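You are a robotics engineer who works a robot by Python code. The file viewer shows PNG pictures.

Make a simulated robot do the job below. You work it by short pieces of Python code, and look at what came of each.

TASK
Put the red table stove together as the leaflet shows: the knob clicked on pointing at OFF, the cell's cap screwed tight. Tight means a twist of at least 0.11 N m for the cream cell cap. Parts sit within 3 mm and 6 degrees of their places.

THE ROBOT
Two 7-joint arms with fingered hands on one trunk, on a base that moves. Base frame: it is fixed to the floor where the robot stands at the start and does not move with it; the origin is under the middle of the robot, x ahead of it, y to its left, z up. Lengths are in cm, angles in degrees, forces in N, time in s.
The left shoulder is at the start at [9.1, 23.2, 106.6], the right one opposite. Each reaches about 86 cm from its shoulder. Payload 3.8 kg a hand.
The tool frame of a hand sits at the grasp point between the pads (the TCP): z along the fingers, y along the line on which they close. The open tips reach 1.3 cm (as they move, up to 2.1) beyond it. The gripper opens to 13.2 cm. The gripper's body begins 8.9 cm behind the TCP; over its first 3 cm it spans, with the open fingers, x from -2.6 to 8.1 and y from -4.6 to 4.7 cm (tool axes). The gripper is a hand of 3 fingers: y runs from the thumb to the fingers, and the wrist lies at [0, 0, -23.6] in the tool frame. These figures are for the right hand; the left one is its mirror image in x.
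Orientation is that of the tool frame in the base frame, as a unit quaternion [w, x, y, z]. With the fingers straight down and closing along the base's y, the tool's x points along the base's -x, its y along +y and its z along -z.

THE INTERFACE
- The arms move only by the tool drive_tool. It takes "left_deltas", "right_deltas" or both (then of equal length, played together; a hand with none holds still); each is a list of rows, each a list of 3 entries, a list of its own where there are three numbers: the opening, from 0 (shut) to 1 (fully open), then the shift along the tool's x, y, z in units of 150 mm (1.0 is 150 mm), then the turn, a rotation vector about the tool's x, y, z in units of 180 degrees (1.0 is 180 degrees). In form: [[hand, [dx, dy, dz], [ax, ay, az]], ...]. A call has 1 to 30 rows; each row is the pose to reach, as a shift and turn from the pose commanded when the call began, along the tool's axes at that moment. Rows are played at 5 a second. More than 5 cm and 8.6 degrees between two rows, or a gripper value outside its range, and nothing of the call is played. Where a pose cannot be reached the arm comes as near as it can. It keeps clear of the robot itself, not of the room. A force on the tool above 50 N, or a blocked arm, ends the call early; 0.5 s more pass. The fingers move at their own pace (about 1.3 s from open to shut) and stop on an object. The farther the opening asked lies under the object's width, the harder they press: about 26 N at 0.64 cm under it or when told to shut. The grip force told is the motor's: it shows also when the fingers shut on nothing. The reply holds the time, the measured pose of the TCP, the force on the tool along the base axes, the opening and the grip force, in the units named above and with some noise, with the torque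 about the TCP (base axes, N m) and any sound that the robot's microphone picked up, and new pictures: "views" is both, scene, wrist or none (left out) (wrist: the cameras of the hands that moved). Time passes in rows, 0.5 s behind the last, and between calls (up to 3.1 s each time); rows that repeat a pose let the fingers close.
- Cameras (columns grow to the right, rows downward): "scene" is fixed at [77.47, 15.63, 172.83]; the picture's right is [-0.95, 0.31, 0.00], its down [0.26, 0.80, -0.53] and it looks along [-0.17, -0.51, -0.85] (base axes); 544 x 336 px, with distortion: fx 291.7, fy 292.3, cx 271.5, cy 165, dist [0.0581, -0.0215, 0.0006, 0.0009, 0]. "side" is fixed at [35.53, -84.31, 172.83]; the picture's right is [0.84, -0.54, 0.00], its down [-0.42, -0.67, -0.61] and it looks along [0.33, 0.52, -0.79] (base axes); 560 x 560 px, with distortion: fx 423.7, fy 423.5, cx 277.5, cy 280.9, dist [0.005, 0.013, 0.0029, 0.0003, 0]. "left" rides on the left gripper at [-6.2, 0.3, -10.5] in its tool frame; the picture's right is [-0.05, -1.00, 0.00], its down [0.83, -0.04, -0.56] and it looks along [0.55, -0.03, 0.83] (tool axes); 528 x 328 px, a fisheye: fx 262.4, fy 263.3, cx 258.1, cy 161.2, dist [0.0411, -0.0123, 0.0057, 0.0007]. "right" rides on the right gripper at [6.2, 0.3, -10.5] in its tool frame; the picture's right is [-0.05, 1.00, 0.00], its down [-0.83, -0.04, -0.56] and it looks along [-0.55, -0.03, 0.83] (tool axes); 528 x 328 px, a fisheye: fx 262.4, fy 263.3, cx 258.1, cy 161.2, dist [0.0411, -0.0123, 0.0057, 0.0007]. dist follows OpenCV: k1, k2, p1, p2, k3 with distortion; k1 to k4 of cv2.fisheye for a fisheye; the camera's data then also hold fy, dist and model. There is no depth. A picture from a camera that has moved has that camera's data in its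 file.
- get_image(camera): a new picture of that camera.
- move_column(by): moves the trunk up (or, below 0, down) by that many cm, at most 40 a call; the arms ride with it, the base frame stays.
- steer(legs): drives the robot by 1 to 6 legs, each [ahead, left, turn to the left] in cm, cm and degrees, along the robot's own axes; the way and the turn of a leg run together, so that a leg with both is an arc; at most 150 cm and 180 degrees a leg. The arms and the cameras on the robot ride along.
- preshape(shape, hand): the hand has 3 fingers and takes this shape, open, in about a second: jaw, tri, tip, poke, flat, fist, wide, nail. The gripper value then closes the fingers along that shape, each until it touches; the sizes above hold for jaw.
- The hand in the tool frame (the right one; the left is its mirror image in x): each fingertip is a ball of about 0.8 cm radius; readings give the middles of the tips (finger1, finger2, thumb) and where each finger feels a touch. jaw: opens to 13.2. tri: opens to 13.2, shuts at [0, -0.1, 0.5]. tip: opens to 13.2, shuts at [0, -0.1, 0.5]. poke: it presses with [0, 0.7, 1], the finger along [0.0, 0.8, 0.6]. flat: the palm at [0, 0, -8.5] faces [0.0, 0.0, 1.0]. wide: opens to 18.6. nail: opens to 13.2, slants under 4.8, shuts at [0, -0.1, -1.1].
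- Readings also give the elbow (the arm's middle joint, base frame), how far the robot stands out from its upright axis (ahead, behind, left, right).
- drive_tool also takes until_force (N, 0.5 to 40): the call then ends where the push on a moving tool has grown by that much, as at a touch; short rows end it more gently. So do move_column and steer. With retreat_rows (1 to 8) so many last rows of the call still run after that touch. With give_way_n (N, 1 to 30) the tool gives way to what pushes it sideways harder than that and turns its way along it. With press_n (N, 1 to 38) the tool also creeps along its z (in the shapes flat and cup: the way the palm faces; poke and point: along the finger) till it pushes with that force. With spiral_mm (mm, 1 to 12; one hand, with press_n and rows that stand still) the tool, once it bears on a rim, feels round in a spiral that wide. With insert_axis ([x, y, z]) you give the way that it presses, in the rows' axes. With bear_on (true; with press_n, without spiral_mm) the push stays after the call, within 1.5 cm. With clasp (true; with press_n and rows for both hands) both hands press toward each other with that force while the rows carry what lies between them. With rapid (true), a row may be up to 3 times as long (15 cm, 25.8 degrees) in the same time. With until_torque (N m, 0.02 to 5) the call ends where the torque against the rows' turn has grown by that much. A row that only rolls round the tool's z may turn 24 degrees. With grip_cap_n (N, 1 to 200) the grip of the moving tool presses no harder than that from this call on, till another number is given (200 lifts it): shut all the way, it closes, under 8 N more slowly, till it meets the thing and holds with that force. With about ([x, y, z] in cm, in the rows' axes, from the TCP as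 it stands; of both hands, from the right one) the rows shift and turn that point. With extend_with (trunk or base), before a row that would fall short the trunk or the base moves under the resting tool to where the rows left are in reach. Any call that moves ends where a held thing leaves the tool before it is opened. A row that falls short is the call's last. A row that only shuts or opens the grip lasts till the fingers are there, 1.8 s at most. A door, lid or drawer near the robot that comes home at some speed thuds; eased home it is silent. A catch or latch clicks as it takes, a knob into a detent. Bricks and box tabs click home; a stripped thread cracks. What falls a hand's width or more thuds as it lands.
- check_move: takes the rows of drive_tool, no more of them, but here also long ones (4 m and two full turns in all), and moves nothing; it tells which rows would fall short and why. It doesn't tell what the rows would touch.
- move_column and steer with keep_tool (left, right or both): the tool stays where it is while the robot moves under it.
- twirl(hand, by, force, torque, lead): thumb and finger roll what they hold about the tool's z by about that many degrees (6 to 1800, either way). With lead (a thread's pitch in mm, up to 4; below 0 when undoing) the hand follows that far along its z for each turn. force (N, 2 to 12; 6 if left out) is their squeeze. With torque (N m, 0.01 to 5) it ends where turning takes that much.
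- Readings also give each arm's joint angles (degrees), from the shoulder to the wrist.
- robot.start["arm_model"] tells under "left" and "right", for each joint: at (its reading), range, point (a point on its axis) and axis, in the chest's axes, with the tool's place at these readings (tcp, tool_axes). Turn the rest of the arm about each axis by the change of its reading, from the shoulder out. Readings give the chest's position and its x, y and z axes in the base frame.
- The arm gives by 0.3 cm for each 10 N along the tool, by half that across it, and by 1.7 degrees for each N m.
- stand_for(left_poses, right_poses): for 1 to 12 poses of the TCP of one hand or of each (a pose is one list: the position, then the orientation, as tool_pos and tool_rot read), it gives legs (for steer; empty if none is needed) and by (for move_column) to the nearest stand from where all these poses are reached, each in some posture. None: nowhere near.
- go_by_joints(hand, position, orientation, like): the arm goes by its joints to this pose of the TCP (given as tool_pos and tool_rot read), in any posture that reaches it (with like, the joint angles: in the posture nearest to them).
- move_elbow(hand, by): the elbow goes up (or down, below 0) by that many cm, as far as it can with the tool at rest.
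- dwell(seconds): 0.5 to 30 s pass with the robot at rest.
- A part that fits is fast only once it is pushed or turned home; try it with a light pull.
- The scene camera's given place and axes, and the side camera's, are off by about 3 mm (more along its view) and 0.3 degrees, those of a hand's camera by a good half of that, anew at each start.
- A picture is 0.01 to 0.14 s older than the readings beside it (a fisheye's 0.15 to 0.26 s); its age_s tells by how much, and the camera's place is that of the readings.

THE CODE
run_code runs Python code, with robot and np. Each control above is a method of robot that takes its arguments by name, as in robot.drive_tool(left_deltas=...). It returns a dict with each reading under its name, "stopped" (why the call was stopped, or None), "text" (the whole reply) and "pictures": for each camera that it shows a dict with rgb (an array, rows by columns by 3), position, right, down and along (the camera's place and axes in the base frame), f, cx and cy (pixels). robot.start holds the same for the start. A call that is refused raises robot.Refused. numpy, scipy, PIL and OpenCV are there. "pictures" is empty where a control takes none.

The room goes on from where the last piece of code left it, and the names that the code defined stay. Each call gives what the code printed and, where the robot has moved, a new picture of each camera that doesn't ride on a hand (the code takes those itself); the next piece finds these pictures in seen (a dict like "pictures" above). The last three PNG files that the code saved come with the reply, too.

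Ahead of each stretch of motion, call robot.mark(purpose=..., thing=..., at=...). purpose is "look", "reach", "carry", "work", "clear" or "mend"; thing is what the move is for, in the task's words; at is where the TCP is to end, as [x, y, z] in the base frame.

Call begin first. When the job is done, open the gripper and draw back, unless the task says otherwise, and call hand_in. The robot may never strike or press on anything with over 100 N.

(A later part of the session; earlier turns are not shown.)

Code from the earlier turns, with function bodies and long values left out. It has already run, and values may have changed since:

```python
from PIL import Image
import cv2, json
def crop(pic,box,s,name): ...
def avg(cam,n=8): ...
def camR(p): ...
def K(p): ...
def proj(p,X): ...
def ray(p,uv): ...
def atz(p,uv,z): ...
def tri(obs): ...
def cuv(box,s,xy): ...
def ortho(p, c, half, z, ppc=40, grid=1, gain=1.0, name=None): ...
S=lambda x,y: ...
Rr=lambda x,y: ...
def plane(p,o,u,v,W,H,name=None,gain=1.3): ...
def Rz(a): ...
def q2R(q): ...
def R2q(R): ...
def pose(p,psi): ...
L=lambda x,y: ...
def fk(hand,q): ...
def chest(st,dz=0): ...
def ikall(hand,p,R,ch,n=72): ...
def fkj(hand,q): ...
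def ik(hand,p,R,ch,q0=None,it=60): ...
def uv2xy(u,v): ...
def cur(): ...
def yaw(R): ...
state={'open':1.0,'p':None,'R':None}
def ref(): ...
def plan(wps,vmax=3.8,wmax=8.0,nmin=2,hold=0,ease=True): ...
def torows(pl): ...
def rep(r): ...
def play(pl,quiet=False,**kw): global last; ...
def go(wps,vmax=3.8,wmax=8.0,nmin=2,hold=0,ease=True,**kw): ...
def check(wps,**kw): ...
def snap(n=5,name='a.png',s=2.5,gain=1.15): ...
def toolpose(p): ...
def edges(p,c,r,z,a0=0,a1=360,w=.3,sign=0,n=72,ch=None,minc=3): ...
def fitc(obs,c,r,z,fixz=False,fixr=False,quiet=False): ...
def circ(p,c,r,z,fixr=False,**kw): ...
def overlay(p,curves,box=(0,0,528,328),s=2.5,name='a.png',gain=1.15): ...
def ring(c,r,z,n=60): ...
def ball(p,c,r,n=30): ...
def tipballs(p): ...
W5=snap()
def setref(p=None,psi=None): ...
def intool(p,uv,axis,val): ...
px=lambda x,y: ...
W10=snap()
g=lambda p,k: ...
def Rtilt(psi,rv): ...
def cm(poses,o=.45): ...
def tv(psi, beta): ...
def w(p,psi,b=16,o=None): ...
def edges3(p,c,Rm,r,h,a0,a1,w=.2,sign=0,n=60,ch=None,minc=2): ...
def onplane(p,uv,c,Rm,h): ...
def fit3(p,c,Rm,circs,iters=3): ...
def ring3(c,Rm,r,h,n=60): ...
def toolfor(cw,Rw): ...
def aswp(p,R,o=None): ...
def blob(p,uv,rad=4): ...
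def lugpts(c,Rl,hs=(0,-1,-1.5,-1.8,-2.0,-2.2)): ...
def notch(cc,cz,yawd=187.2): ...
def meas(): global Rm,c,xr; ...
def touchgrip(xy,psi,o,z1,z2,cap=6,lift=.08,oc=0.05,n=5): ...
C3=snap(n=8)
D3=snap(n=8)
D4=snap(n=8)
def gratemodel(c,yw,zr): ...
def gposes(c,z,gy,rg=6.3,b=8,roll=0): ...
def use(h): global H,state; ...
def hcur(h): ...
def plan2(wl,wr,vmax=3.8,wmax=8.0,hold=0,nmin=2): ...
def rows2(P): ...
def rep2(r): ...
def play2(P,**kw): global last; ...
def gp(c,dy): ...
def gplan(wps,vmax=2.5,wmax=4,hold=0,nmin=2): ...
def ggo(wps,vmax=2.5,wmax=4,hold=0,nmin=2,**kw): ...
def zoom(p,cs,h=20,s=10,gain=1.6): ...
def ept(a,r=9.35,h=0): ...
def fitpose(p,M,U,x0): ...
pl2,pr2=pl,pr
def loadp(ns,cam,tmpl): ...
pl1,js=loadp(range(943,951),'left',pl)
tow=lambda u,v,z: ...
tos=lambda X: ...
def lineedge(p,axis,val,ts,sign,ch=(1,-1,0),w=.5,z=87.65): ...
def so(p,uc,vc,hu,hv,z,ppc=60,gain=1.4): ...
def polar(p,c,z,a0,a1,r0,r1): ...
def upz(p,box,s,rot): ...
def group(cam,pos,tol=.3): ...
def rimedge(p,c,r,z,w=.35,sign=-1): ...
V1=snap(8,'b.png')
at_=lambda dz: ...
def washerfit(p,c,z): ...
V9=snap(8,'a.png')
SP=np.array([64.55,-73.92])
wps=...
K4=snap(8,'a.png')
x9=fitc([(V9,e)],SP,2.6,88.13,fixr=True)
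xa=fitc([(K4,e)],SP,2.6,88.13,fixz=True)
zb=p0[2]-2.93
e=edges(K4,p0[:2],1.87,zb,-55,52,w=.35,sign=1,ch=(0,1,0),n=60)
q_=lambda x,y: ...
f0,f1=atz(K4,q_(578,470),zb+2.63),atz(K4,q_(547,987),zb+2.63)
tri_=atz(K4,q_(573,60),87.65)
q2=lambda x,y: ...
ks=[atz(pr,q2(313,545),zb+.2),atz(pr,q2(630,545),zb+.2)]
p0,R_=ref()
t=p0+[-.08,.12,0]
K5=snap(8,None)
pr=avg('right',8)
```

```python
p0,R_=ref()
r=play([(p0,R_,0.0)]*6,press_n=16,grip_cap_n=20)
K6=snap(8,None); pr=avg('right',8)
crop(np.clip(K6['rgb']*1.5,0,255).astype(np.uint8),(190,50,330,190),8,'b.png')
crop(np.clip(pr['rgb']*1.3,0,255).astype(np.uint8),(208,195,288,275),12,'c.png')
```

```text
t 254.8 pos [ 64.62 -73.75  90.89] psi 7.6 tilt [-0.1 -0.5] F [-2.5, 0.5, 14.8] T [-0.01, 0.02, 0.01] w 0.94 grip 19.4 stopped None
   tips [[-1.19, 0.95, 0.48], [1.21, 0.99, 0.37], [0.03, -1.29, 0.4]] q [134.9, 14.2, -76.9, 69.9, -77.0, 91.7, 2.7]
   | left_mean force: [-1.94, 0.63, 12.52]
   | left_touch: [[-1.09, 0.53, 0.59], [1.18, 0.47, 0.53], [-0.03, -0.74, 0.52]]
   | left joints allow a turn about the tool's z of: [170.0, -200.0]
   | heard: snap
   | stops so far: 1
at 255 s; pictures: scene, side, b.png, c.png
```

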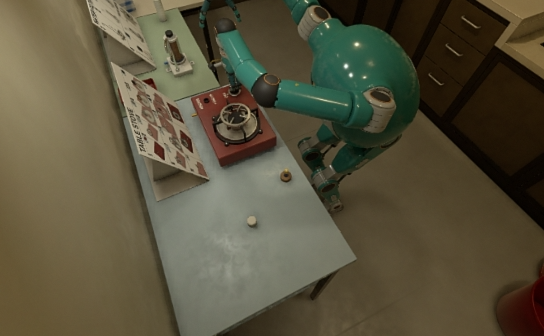

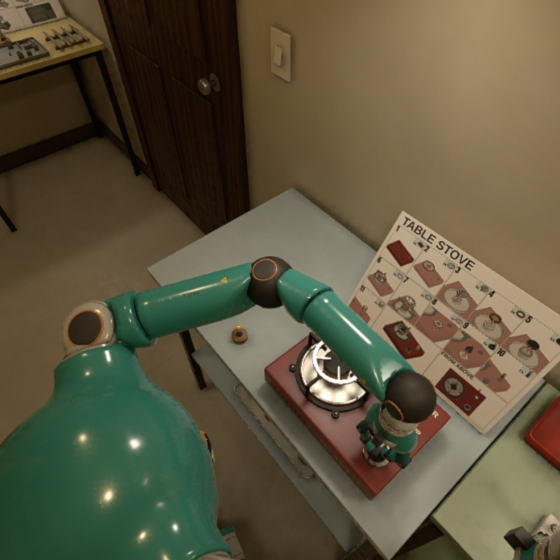

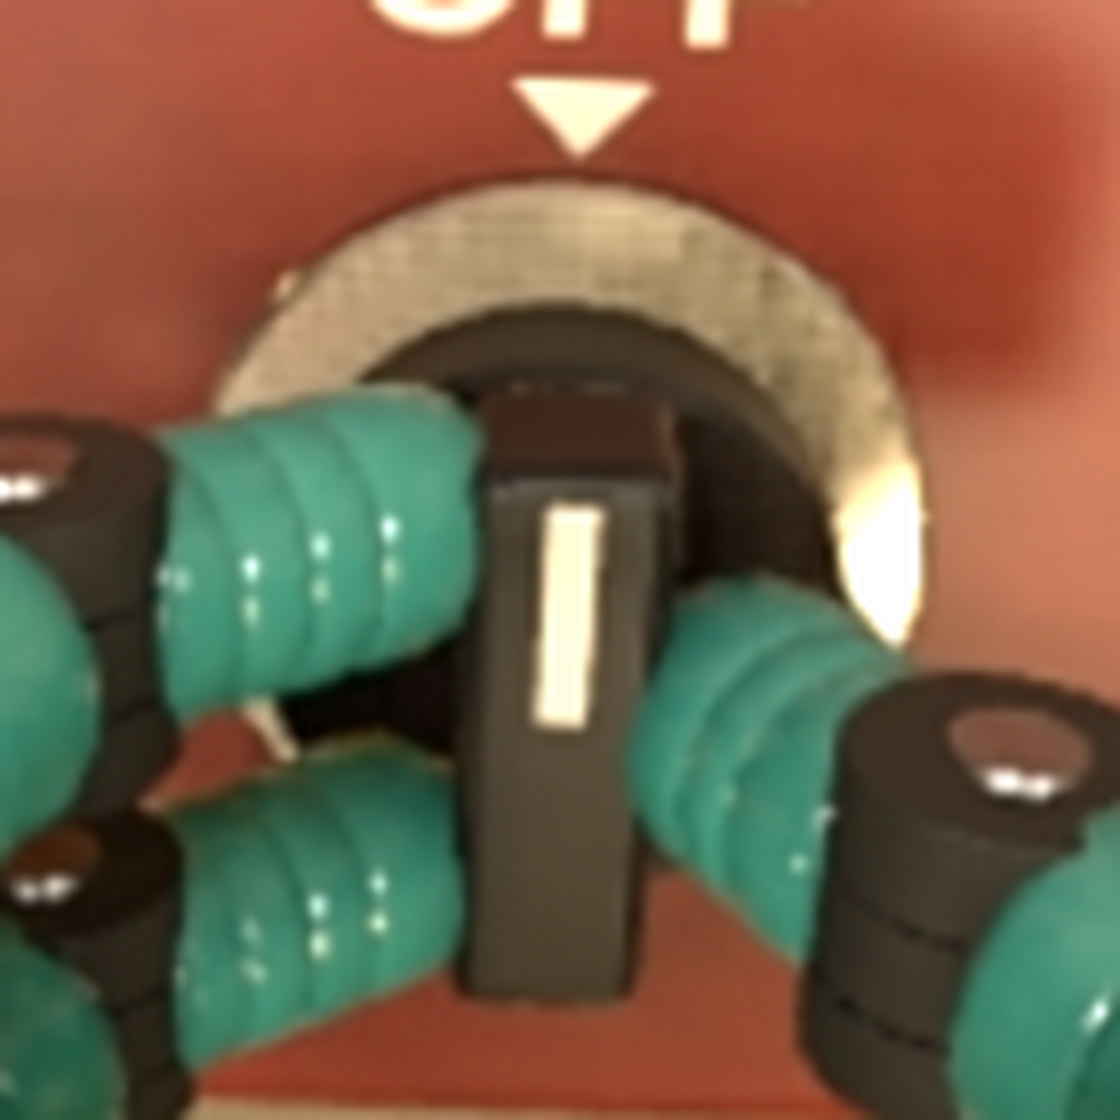

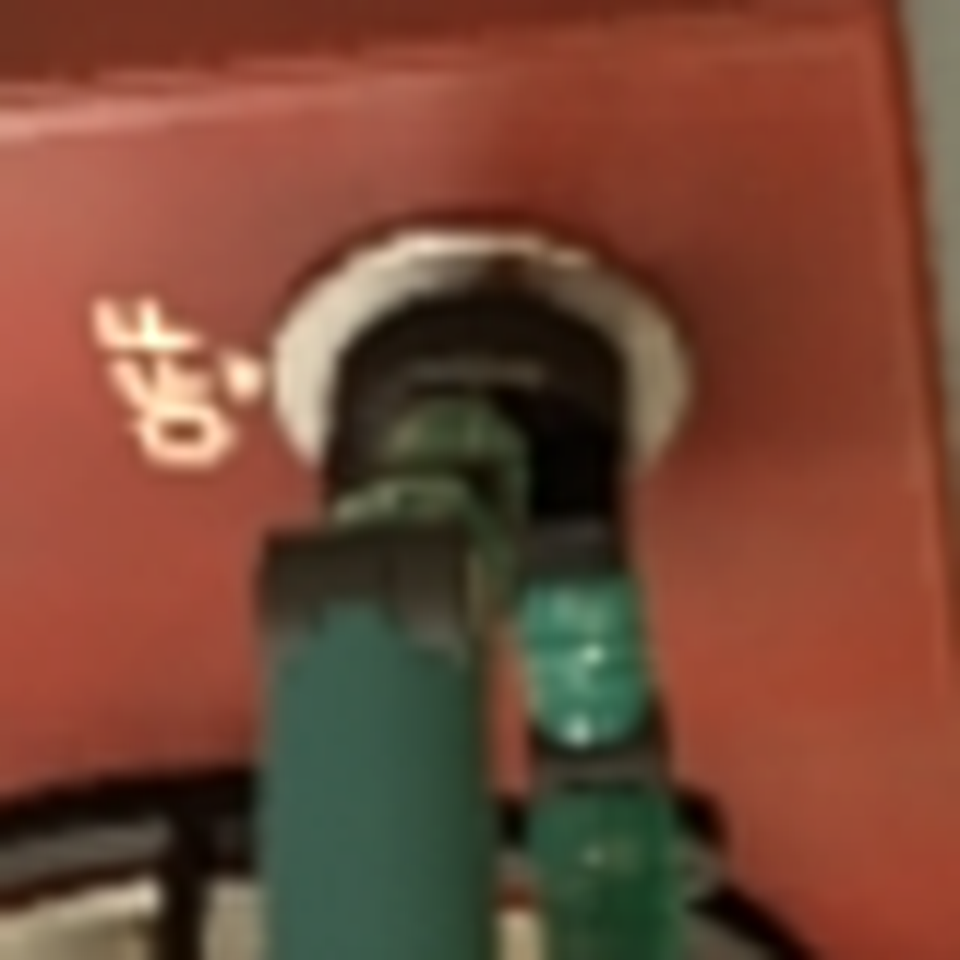

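```python
r=robot.get_image(camera='left'); print(r['text'][:900])
```

```text
taken
at 255 s; pictures: none, as the robot has not moved
```

```python
p0,R_=cur(); state['p'],state['R']=p0,R_
r=play([(p0+[0,0,dz],R_,0.0) for dz in(.08,.16,.24,.24,.24)],until_force=20)
pr=avg('right',8); crop(np.clip(pr['rgb']*1.3,0,255).astype(np.uint8),(208,195,288,275),12,'c.png')
```

```text
t 256.0 pos [ 64.62 -73.74  90.89] psi 7.5 tilt [-0.1 -0.2] F [-1.9, -0.2, 12.4] T [-0.02, 0.03, -0.01] w 0.94 grip 20.2 stopped None
   tips [[-1.19, 0.95, 0.48], [1.21, 0.99, 0.37], [0.03, -1.29, 0.4]] q [134.9, 14.2, -76.9, 69.9, -77.0, 91.7, 2.7]
   | left_mean force: [-2.09, -0.32, 12.37]
   | left_touch: [[-1.02, 0.52, 0.52], [1.25, 0.56, 0.46], [0.01, -0.77, 0.51]]
   | left joints allow a turn about the tool's z of: [170.0, -200.0]
   | stops so far: 1
at 256 s; pictures: scene, side, c.png
```

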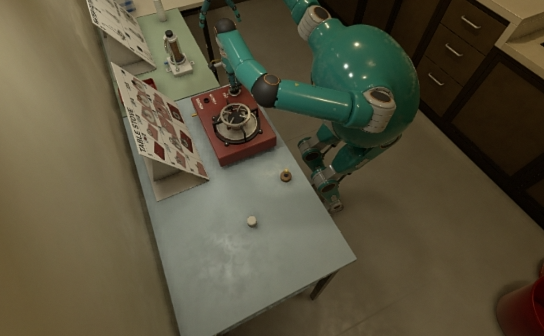

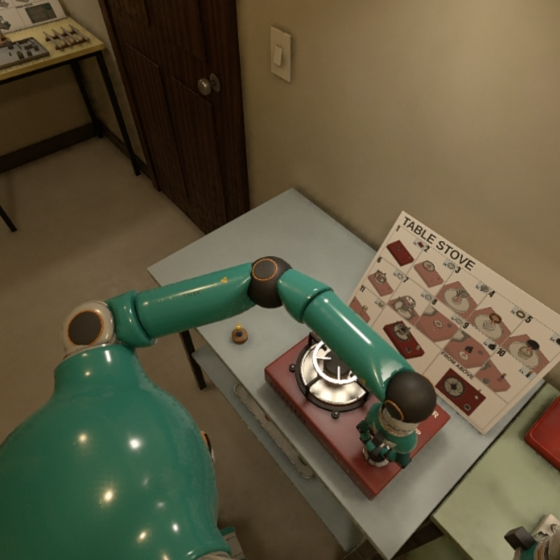

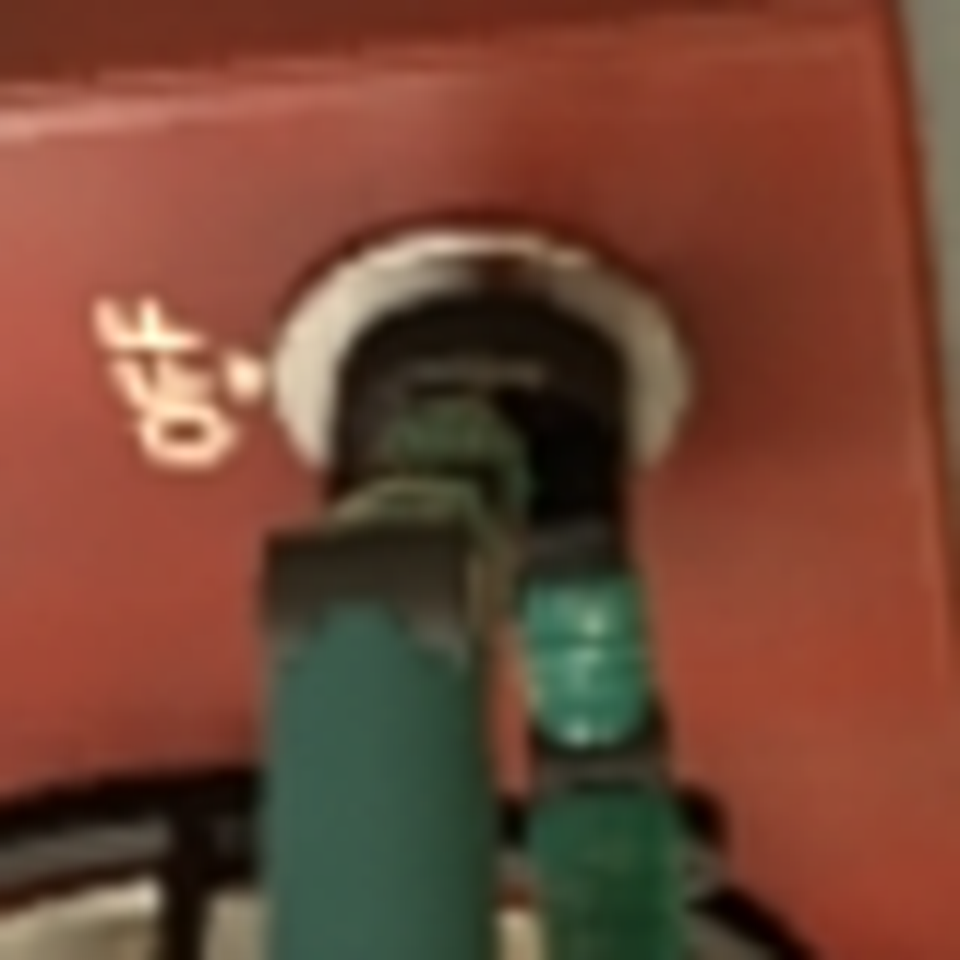

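```python
p0,R_=ref()
r=play([(p0+[0,0,dz],R_,0.0) for dz in(.25,.5,.7,.85,1.0,1.0,1.0)],until_force=16)
pr=avg('right',8); crop(np.clip(pr['rgb']*1.3,0,255).astype(np.uint8),(208,195,288,275),12,'c.png')
```

```text
t 257.6 pos [ 64.58 -73.94  91.  ] psi 7.5 tilt [ 0.4 -0.1] F [-2.0, -0.4, -7.7] T [0.06, 0.02, 0.02] w 0.86 grip 19.6 stopped None
   tips [[-1.19, 0.95, 0.48], [1.2, 1.01, 0.44], [0.03, -1.29, 0.4]] q [135.2, 13.9, -76.9, 69.4, -76.7, 92.2, 2.5]
   | left_mean force: [-2.27, -0.11, -7.89]
   | left_touch: [[-1.23, 0.53, 0.47], [1.11, 0.42, 0.44], [0.01, -0.74, 0.34]]
   | left joints allow a turn about the tool's z of: [170.0, -200.0]
   | stops so far: 1
at 258 s; pictures: scene, side, c.png
```

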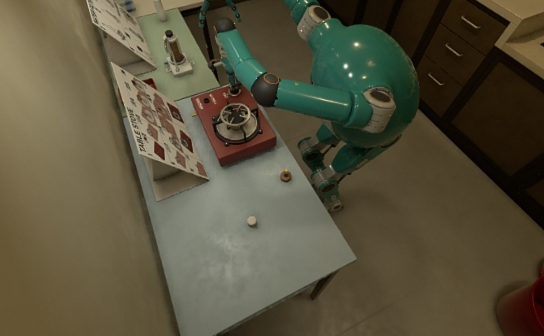

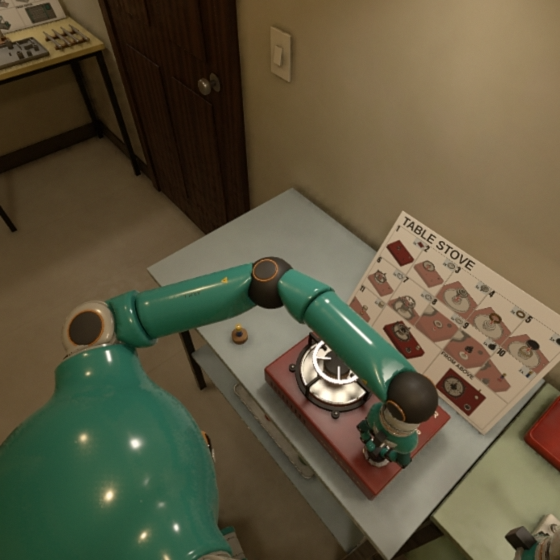

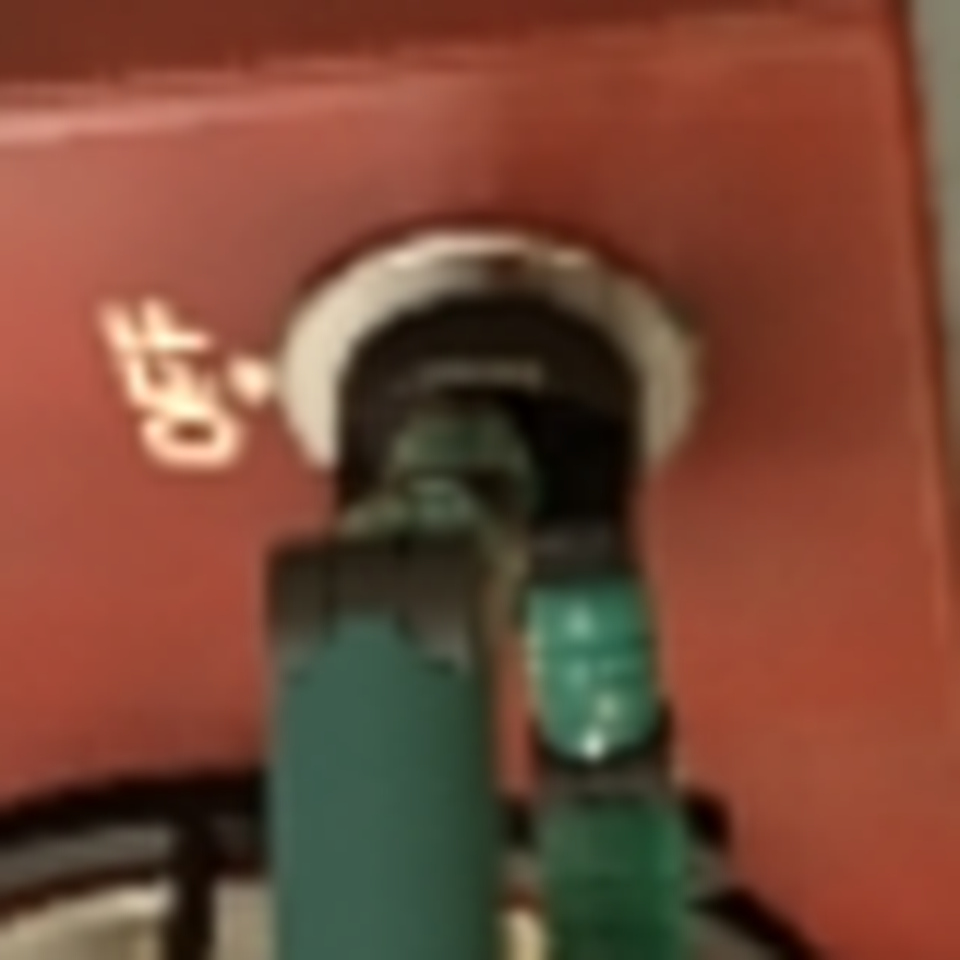

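```python
wc=np.array([76.4,-72.4,88.2])
Image.fromarray(np.vstack([np.hstack([zoom(p,[proj(p,wc)],h=16,s=13,gain=g_) for p,g_ in((C3,3),(D3,3),(D4,3))]),np.hstack([zoom(p,[proj(p,wc)],h=16,s=13,gain=g_) for p,g_ in((W5,3),(pl2,3),(pr,3))])])).save('a.png')
cc=np.array([56.4,-33.3,82.8])
Image.fromarray(np.hstack([cv2.resize(zoom(p,[proj(p,cc)],h=50,s=6,gain=1.5),(600,600)) for p in(V1,W10)])).save('b.png')
lf=np.vstack([np.hstack([upz(pl2,(425,15,505,105),7,90),upz(pl1,(400,0,480,90),7,90)])]); Image.fromarray(np.clip(lf*1.3,0,255).astype(np.uint8)).save('c.png')
print([ (n,globals()[n]['position'].round(1)) for n in('C3','D3','D4','W5','pl2','pr','V1','W10','W9')])
```

```text
[('C3', array([ 74.4, -55.3, 103.5])), ('D3', array([ 73.1, -53.6, 104.4])), ('D4', array([ 73.6, -53. , 103. ])), ('W5', array([ 74. , -55.5, 103. ])), ('pl2', array([ 65.4, -42.6, 104.6])), ('pr', array([  62.6, -103.2,  114.4])), ('V1', array([ 69.9, -21.4,  93.8])), ('W10', array([ 63.9, -45.5,  92.7])), ('W9', array([ 63.9, -45.3,  96.5]))]
at 258 s; pictures: a.png, b.png, c.png
```

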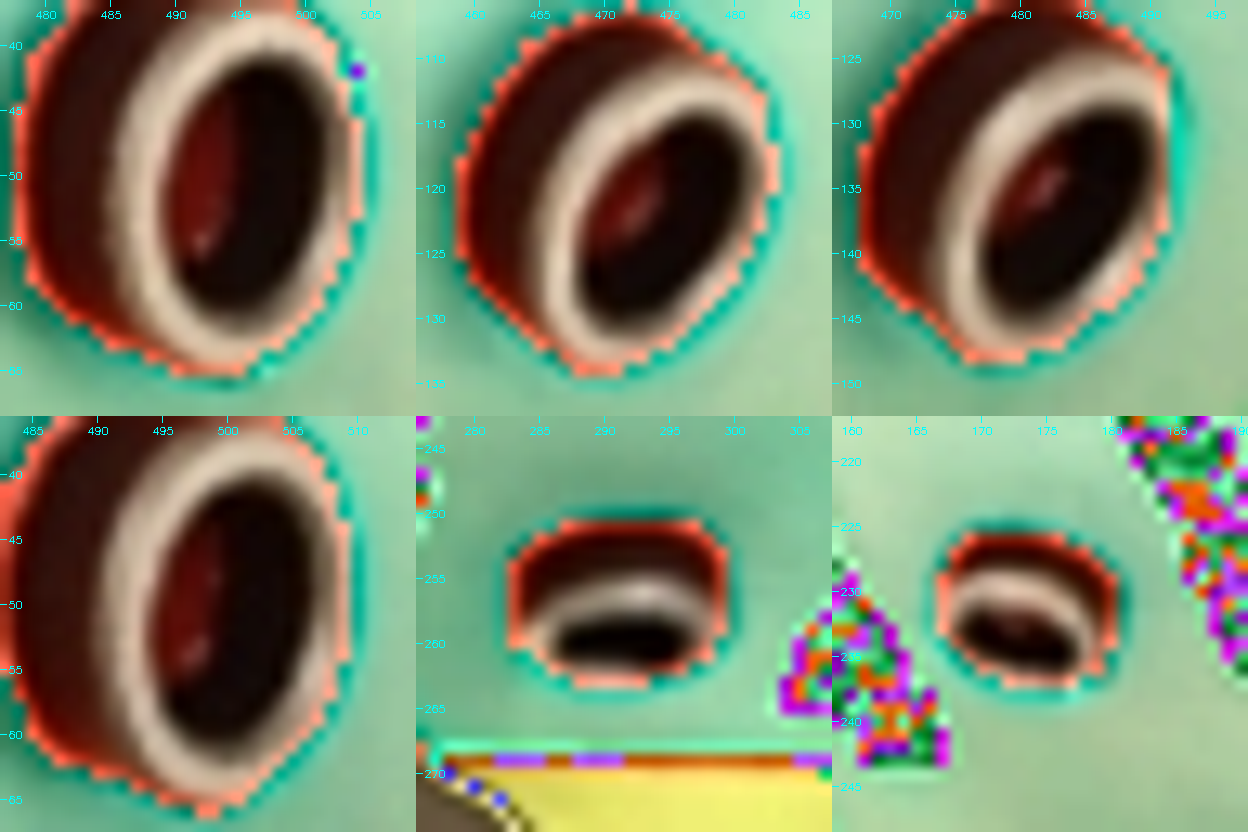

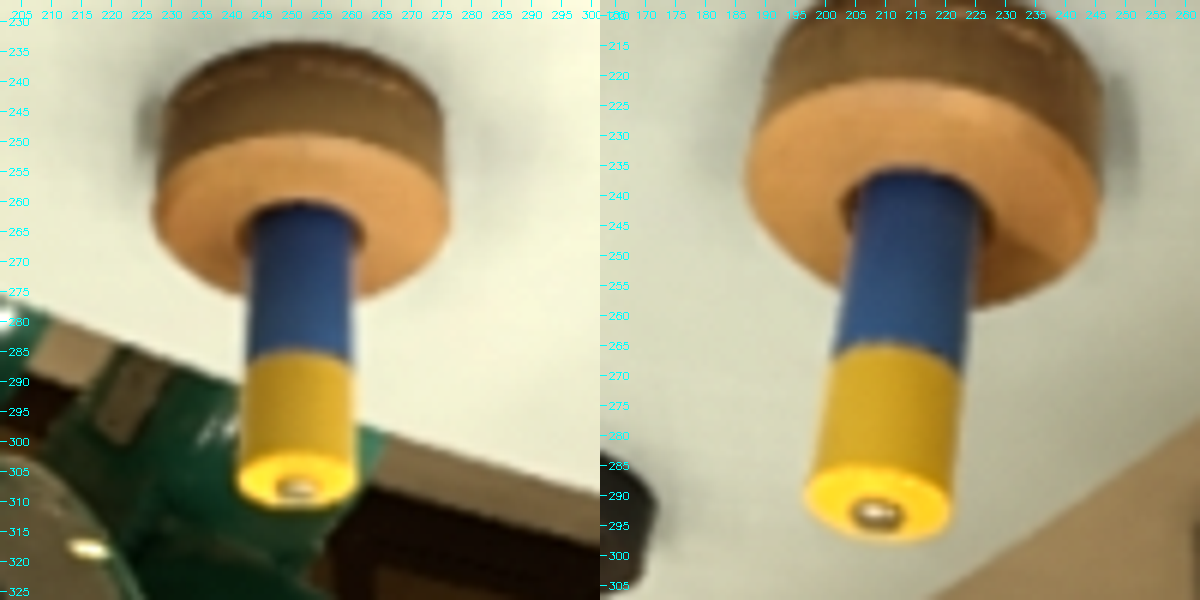

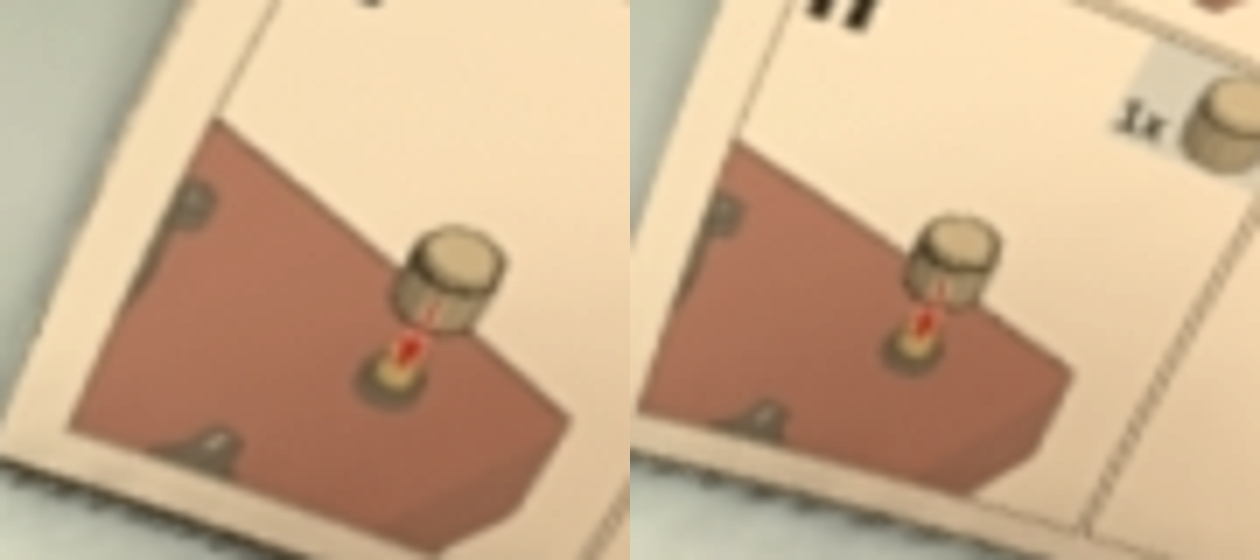

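```python
CT_,res=tri([(V1,(251.2,306.6)),(W10,(209,291.5))]); print('cell top',CT_,res)
print('cell dia',np.linalg.norm(atz(V1,(241.2,306.4),CT_[2])-atz(V1,(261.2,306.8),CT_[2])),np.linalg.norm(atz(W10,(196.6,290),CT_[2])-atz(W10,(221.2,293),CT_[2])))
HT,res=tri([(V1,(251.7,263.5)),(W10,(215.5,240.5))]); print('holder top',HT,res)
ob=[(C3,(495.5,50.8)),(D3,(474.7,122.3)),(D4,(483.5,137)),(W5,(500.7,51.3)),(pl2,(291.5,259.7))]
WL,res=tri(ob+[(pr,(172.6,233.7))]); print('well',WL,res); print([atz(p,u,88.65).round(2) for p,u in ob])
print('inner dia',np.linalg.norm(atz(C3,(497.3,40.6),88.65)-atz(C3,(493.7,61),88.65)),'outer',np.linalg.norm(atz(pl2,(282.8,259.7),88.65)-atz(pl2,(299.6,259.7),88.65)))
print('neck base near side',atz(C3,(478,50),87.65),'top near side',[atz(C3,(485,51),z).round(2) for z in(88.4,88.65,88.9)])
state['p'],state['R']=cur(); state['p']=state['p']+[0,0,.4]
CE=CT_[:2].copy()
for ps in(7.3,20):
    wps=[(state['p']+[0,0,3],7.5,.25),((63,-62,98),ps,.3),((58.5,-43,96),ps,.3),((CE[0],CE[1],88.3),ps,.26),((CE[0],CE[1],85),ps,.26)]
    c_=check(wps)
```

```text
cell top [ 56.38152956 -33.3324427   85.28667725] [array([ 0.2, -0.3]), array([0.1, 0.4])]
cell dia 1.436202321625843 1.4419264659320337
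holder top [ 56.39808407 -33.32268591  81.42232058] [array([ 0.5, -0.6]), array([0.4, 0.8])]
well [ 76.54028855 -72.49089307  88.29852868] [array([-0.2,  1.4]), array([-0.3, -0.3]), array([0.5, 0.3]), array([ 0.8, -0. ]), array([ 1.5, -0. ]), array([ 0.9, -0.3])]
[array([ 76.59, -72.07,  88.65]), array([ 76.47, -72.13,  88.65]), array([ 76.45, -71.94,  88.65]), array([ 76.45, -72.01,  88.65]), array([ 76.1 , -71.89,  88.65])]
inner dia 1.5205963382224563 outer 2.202561642231529
neck base near side [ 76.088649   -71.30555651  87.65      ] top near side [array([ 76.2 , -71.27,  88.4 ]), array([ 76.17, -71.01,  88.65]), array([ 76.14, -70.75,  88.9 ])]
16 rows
every row is in reach
left fingertips at the last pose, as now bent (base frame): [[57.5, -32.1, 84.2], [55.1, -32.5, 84.2], [56.6, -34.6, 84.5]]
16 rows
every row is in reach
left fingertips at the last pose, as now bent (base frame): [[57.2, -31.9, 84.2], [55.0, -32.8, 84.2], [56.9, -34.5, 84.5]]
at 258 s; pictures: scene, side
```

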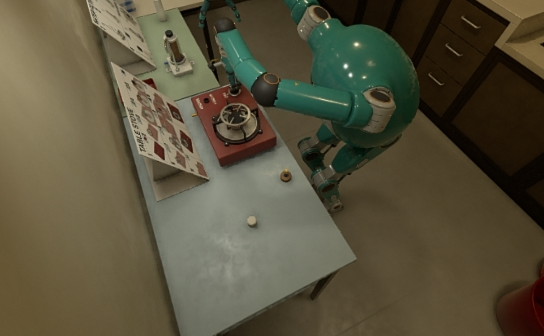

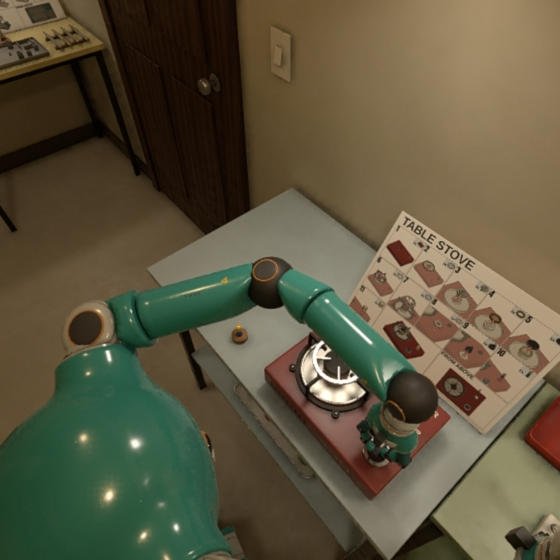

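```python
p0,R_=ref()
robot.mark(purpose='clear',thing='knob',at=[float(v) for v in p0+[0,0,3]])
r=play([(p0-[0,0,.35],R_,0.0),(p0-[0,0,.35],R_,.17),(p0+[0,0,.6],R_,.22),(p0+[0,0,2.2],R_,.26),(p0+[0,0,3],R_,.28)])
K7=snap(6,'b.png')
wps=[((63.5,-66,98),3,.28),((59,-44,96.5),-15,.28),((CE[0]+.1,CE[1]-.6,91),-23,.27),((CE[0],CE[1],88.0),-24,.25)]
robot.mark(purpose='reach',thing='cell',at=[CE[0],CE[1],85.3])
r=go(wps,hold=2,grip_cap_n=10); E1=snap(8,'a.png')
Image.fromarray(ortho(E1,CE,2.6,85.25,ppc=150,grid=.5,gain=1.2)).save('c.png')
```

```text
t 259.9 pos [ 64.67 -73.78  94.19] psi 7.5 tilt [ 0.2 -0.2] F [0.2, -0.2, -0.1] T [0.0, -0.02, 0.01] w 3.7 grip 0.0 stopped None
   tips [[-1.24, 2.59, 0.5], [1.2, 2.57, 0.58], [0.03, -2.75, 0.29]] q [137.8, 14.6, -75.0, 67.7, -75.0, 94.9, 1.5]
   | left joints allow a turn about the tool's z of: [170.0, -190.0]
   | stops so far: 1
t 263.5 pos [ 56.35 -33.24  87.61] psi -24.1 tilt [-0.5 -0.5] F [-0.3, 0.3, 0.1] T [-0.05, -0.01, 0.01] w 3.3 grip 0.0 stopped None
   tips [[-1.18, 2.47, 0.55], [1.16, 2.45, 0.59], [0.05, -2.64, 0.4]] q [106.0, 91.7, -62.5, 139.0, -75.9, 87.8, -40.5]
   | left_mean force: [-0.15, -0.06, -0.43]
   | left joints allow a turn about the tool's z of: [130.0, -210.0]
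   | stops so far: 1
at 263 s; pictures: scene, side, b.png, a.png, c.png
```

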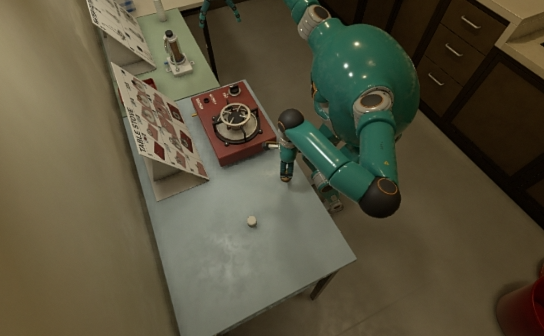

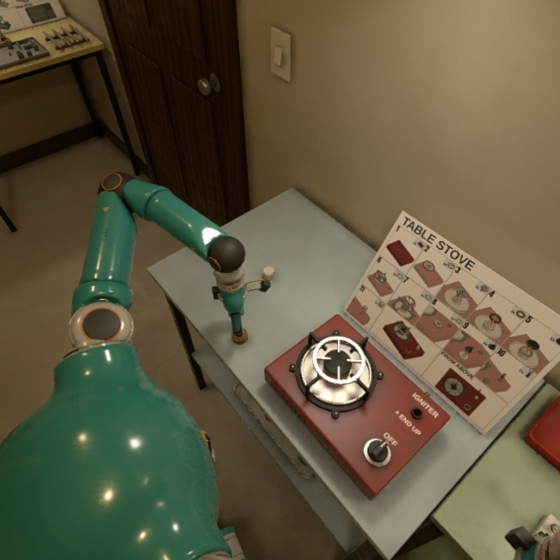

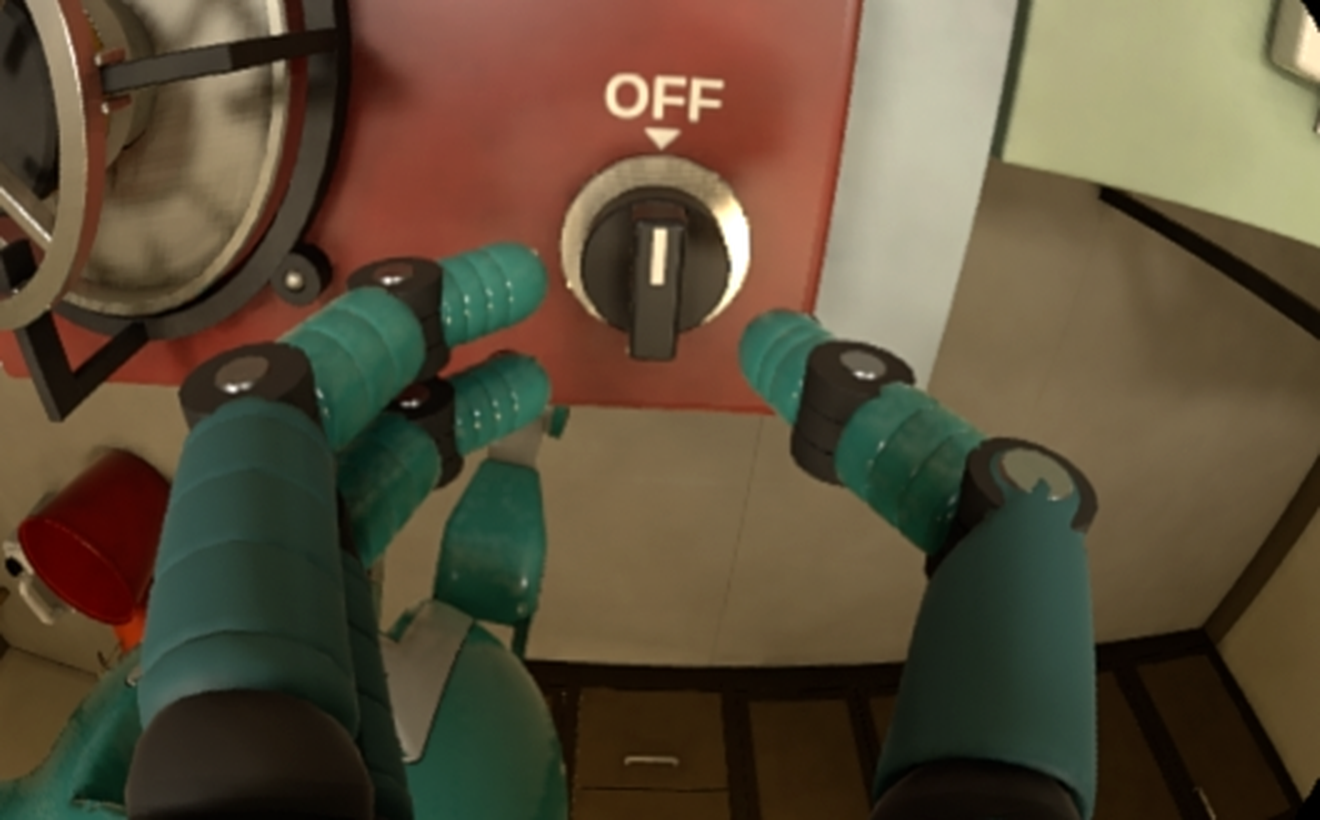

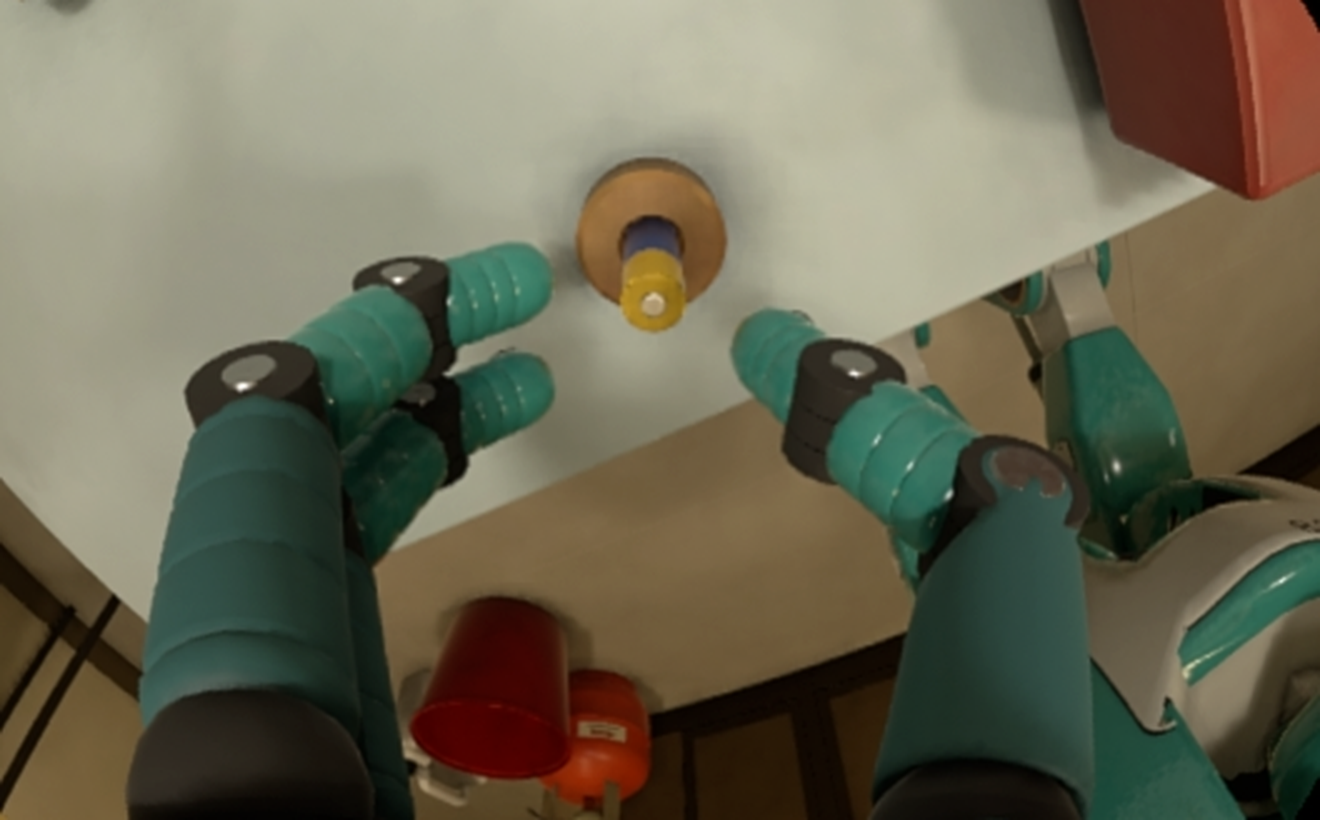

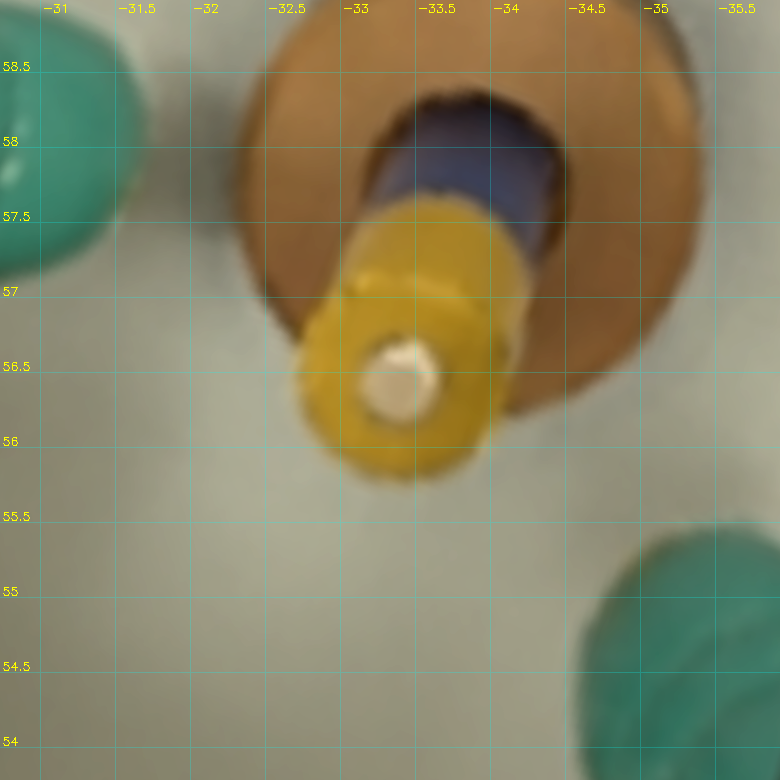

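```python
state['p'],state['R']=cur()
yv=np.array([np.cos(np.radians(66)),np.sin(np.radians(66))]); c=np.array([56.46,-33.39])-.25*yv
r=go([((c[0],c[1],85.25),-24,.17)],vmax=.9,until_force=2.5)
if not r['stopped']:
    p0,R_=ref()
    r=play([(p0,R_,0.0)]*3,grip_cap_n=6)
    E2=snap(6,'a.png')
    robot.mark(purpose='carry',thing='cell',at=[76.5,-72.4,90.3])
    r=play([(p0+[0,0,dz],R_,0.0) for dz in(.3,.8,1.4,2.0,2.0,2.0)])
    E3=snap(6,'b.png')
```

```text
t 265.1 pos [ 56.35 -33.57  85.33] psi -23.7 tilt [0.4 0. ] F [-0.2, 0.1, 0.1] T [0.02, -0.01, 0.04] w 2.23 grip 0.1 stopped None
   tips [[-1.16, 1.86, 0.48], [1.22, 1.74, 0.48], [-0.01, -1.86, 0.31]] q [103.6, 89.5, -64.1, 139.4, -79.8, 86.8, -38.3]
   | left joints allow a turn about the tool's z of: [130.0, -210.0]
   | stops so far: 1
t 266.8 pos [ 56.35 -33.56  85.34] psi -23.7 tilt [0.4 0. ] F [0.0, 0.2, 0.3] T [-0.03, 0.0, 0.01] w 0.49 grip 6.1 stopped None
   tips [[-1.13, 0.77, 0.46], [1.19, 1.1, 0.49], [0.01, -1.02, 0.48]] q [103.6, 89.5, -64.1, 139.4, -79.8, 86.8, -38.3]
   | left_mean force: [-0.09, -0.02, 0.19]
   | left_touch: [[-0.59, 0.55, 0.46], [0.75, 0.73, 0.41], [-0.04, -0.31, 0.42]]
   | left joints allow a turn about the tool's z of: [130.0, -210.0]
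   | stops so far: 1
t 268.0 pos [ 56.43 -33.54  87.36] psi -23.7 tilt [0.4 0. ] F [-0.3, 0.2, 0.0] T [0.0, -0.02, -0.02] w 0.46 grip 6.4 stopped None
   tips [[-1.21, 0.74, 0.52], [1.19, 1.1, 0.49], [0.01, -1.02, 0.48]] q [105.8, 90.0, -62.9, 138.7, -76.6, 88.5, -38.8]
   | left_mean force: [0.45, -0.04, 0.08]
   | left_touch: [[-0.64, 0.55, 0.51], [0.67, 0.66, 0.41], [-0.03, -0.32, 0.4]]
   | left joints allow a turn about the tool's z of: [130.0, -210.0]
   | stops so far: 1
at 268 s; pictures: scene, side, a.png, b.png
```

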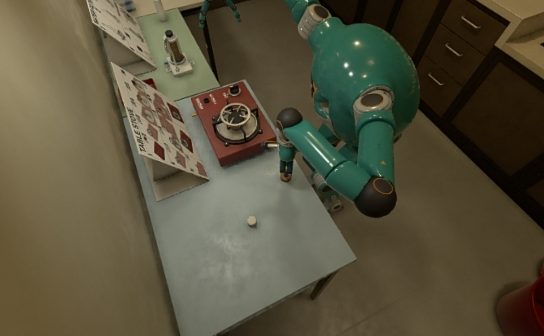

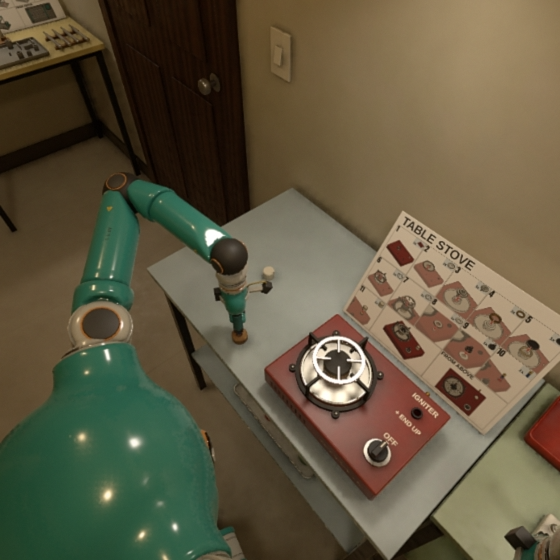

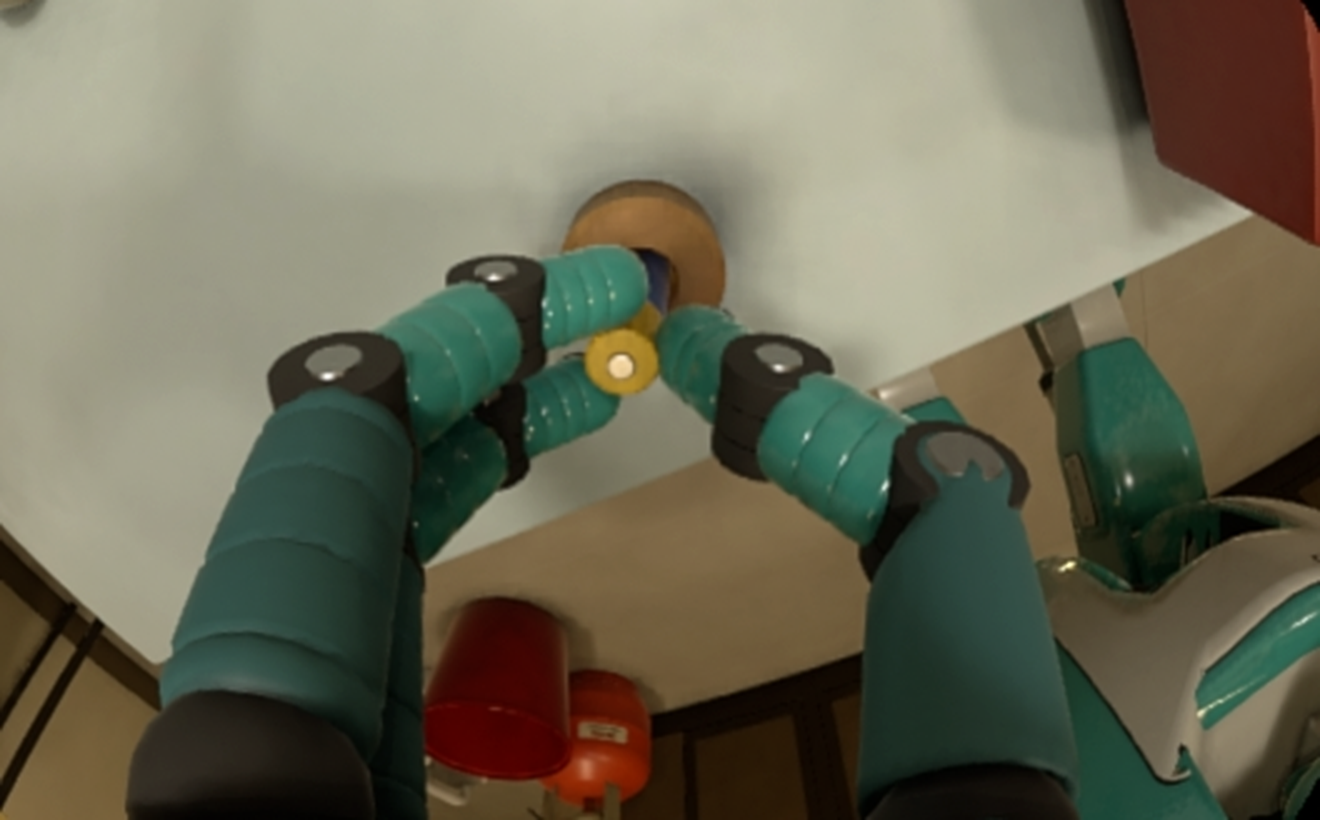

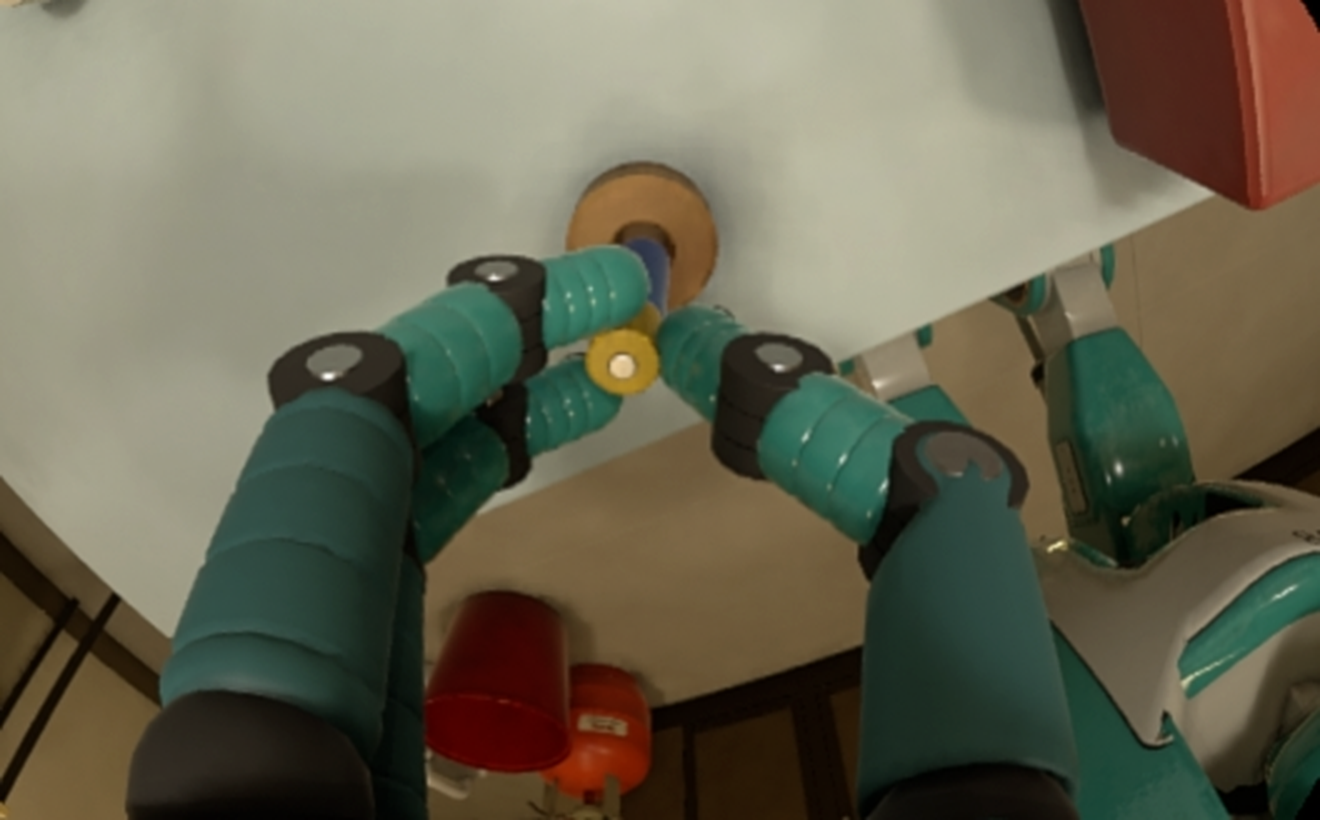

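```python
E3=snap(10,None); p0,R_=cur()
im=np.hstack([zoom(E3,[(253,125)],h=40,s=8,gain=1.8),zoom(E2,[(253,125)],h=40,s=8,gain=1.8)]); Image.fromarray(im).save('a.png')
psc=avg('scene',10); psd=avg('side',10); pr=avg('right',8)
X=p0+[0,0,-2.5]
Image.fromarray(np.hstack([zoom(p,[proj(p,X)],h=16,s=13,gain=1.8) for p in(psc,psd,pr)])).save('b.png')
```

```text
at 268 s; pictures: a.png, b.png
```

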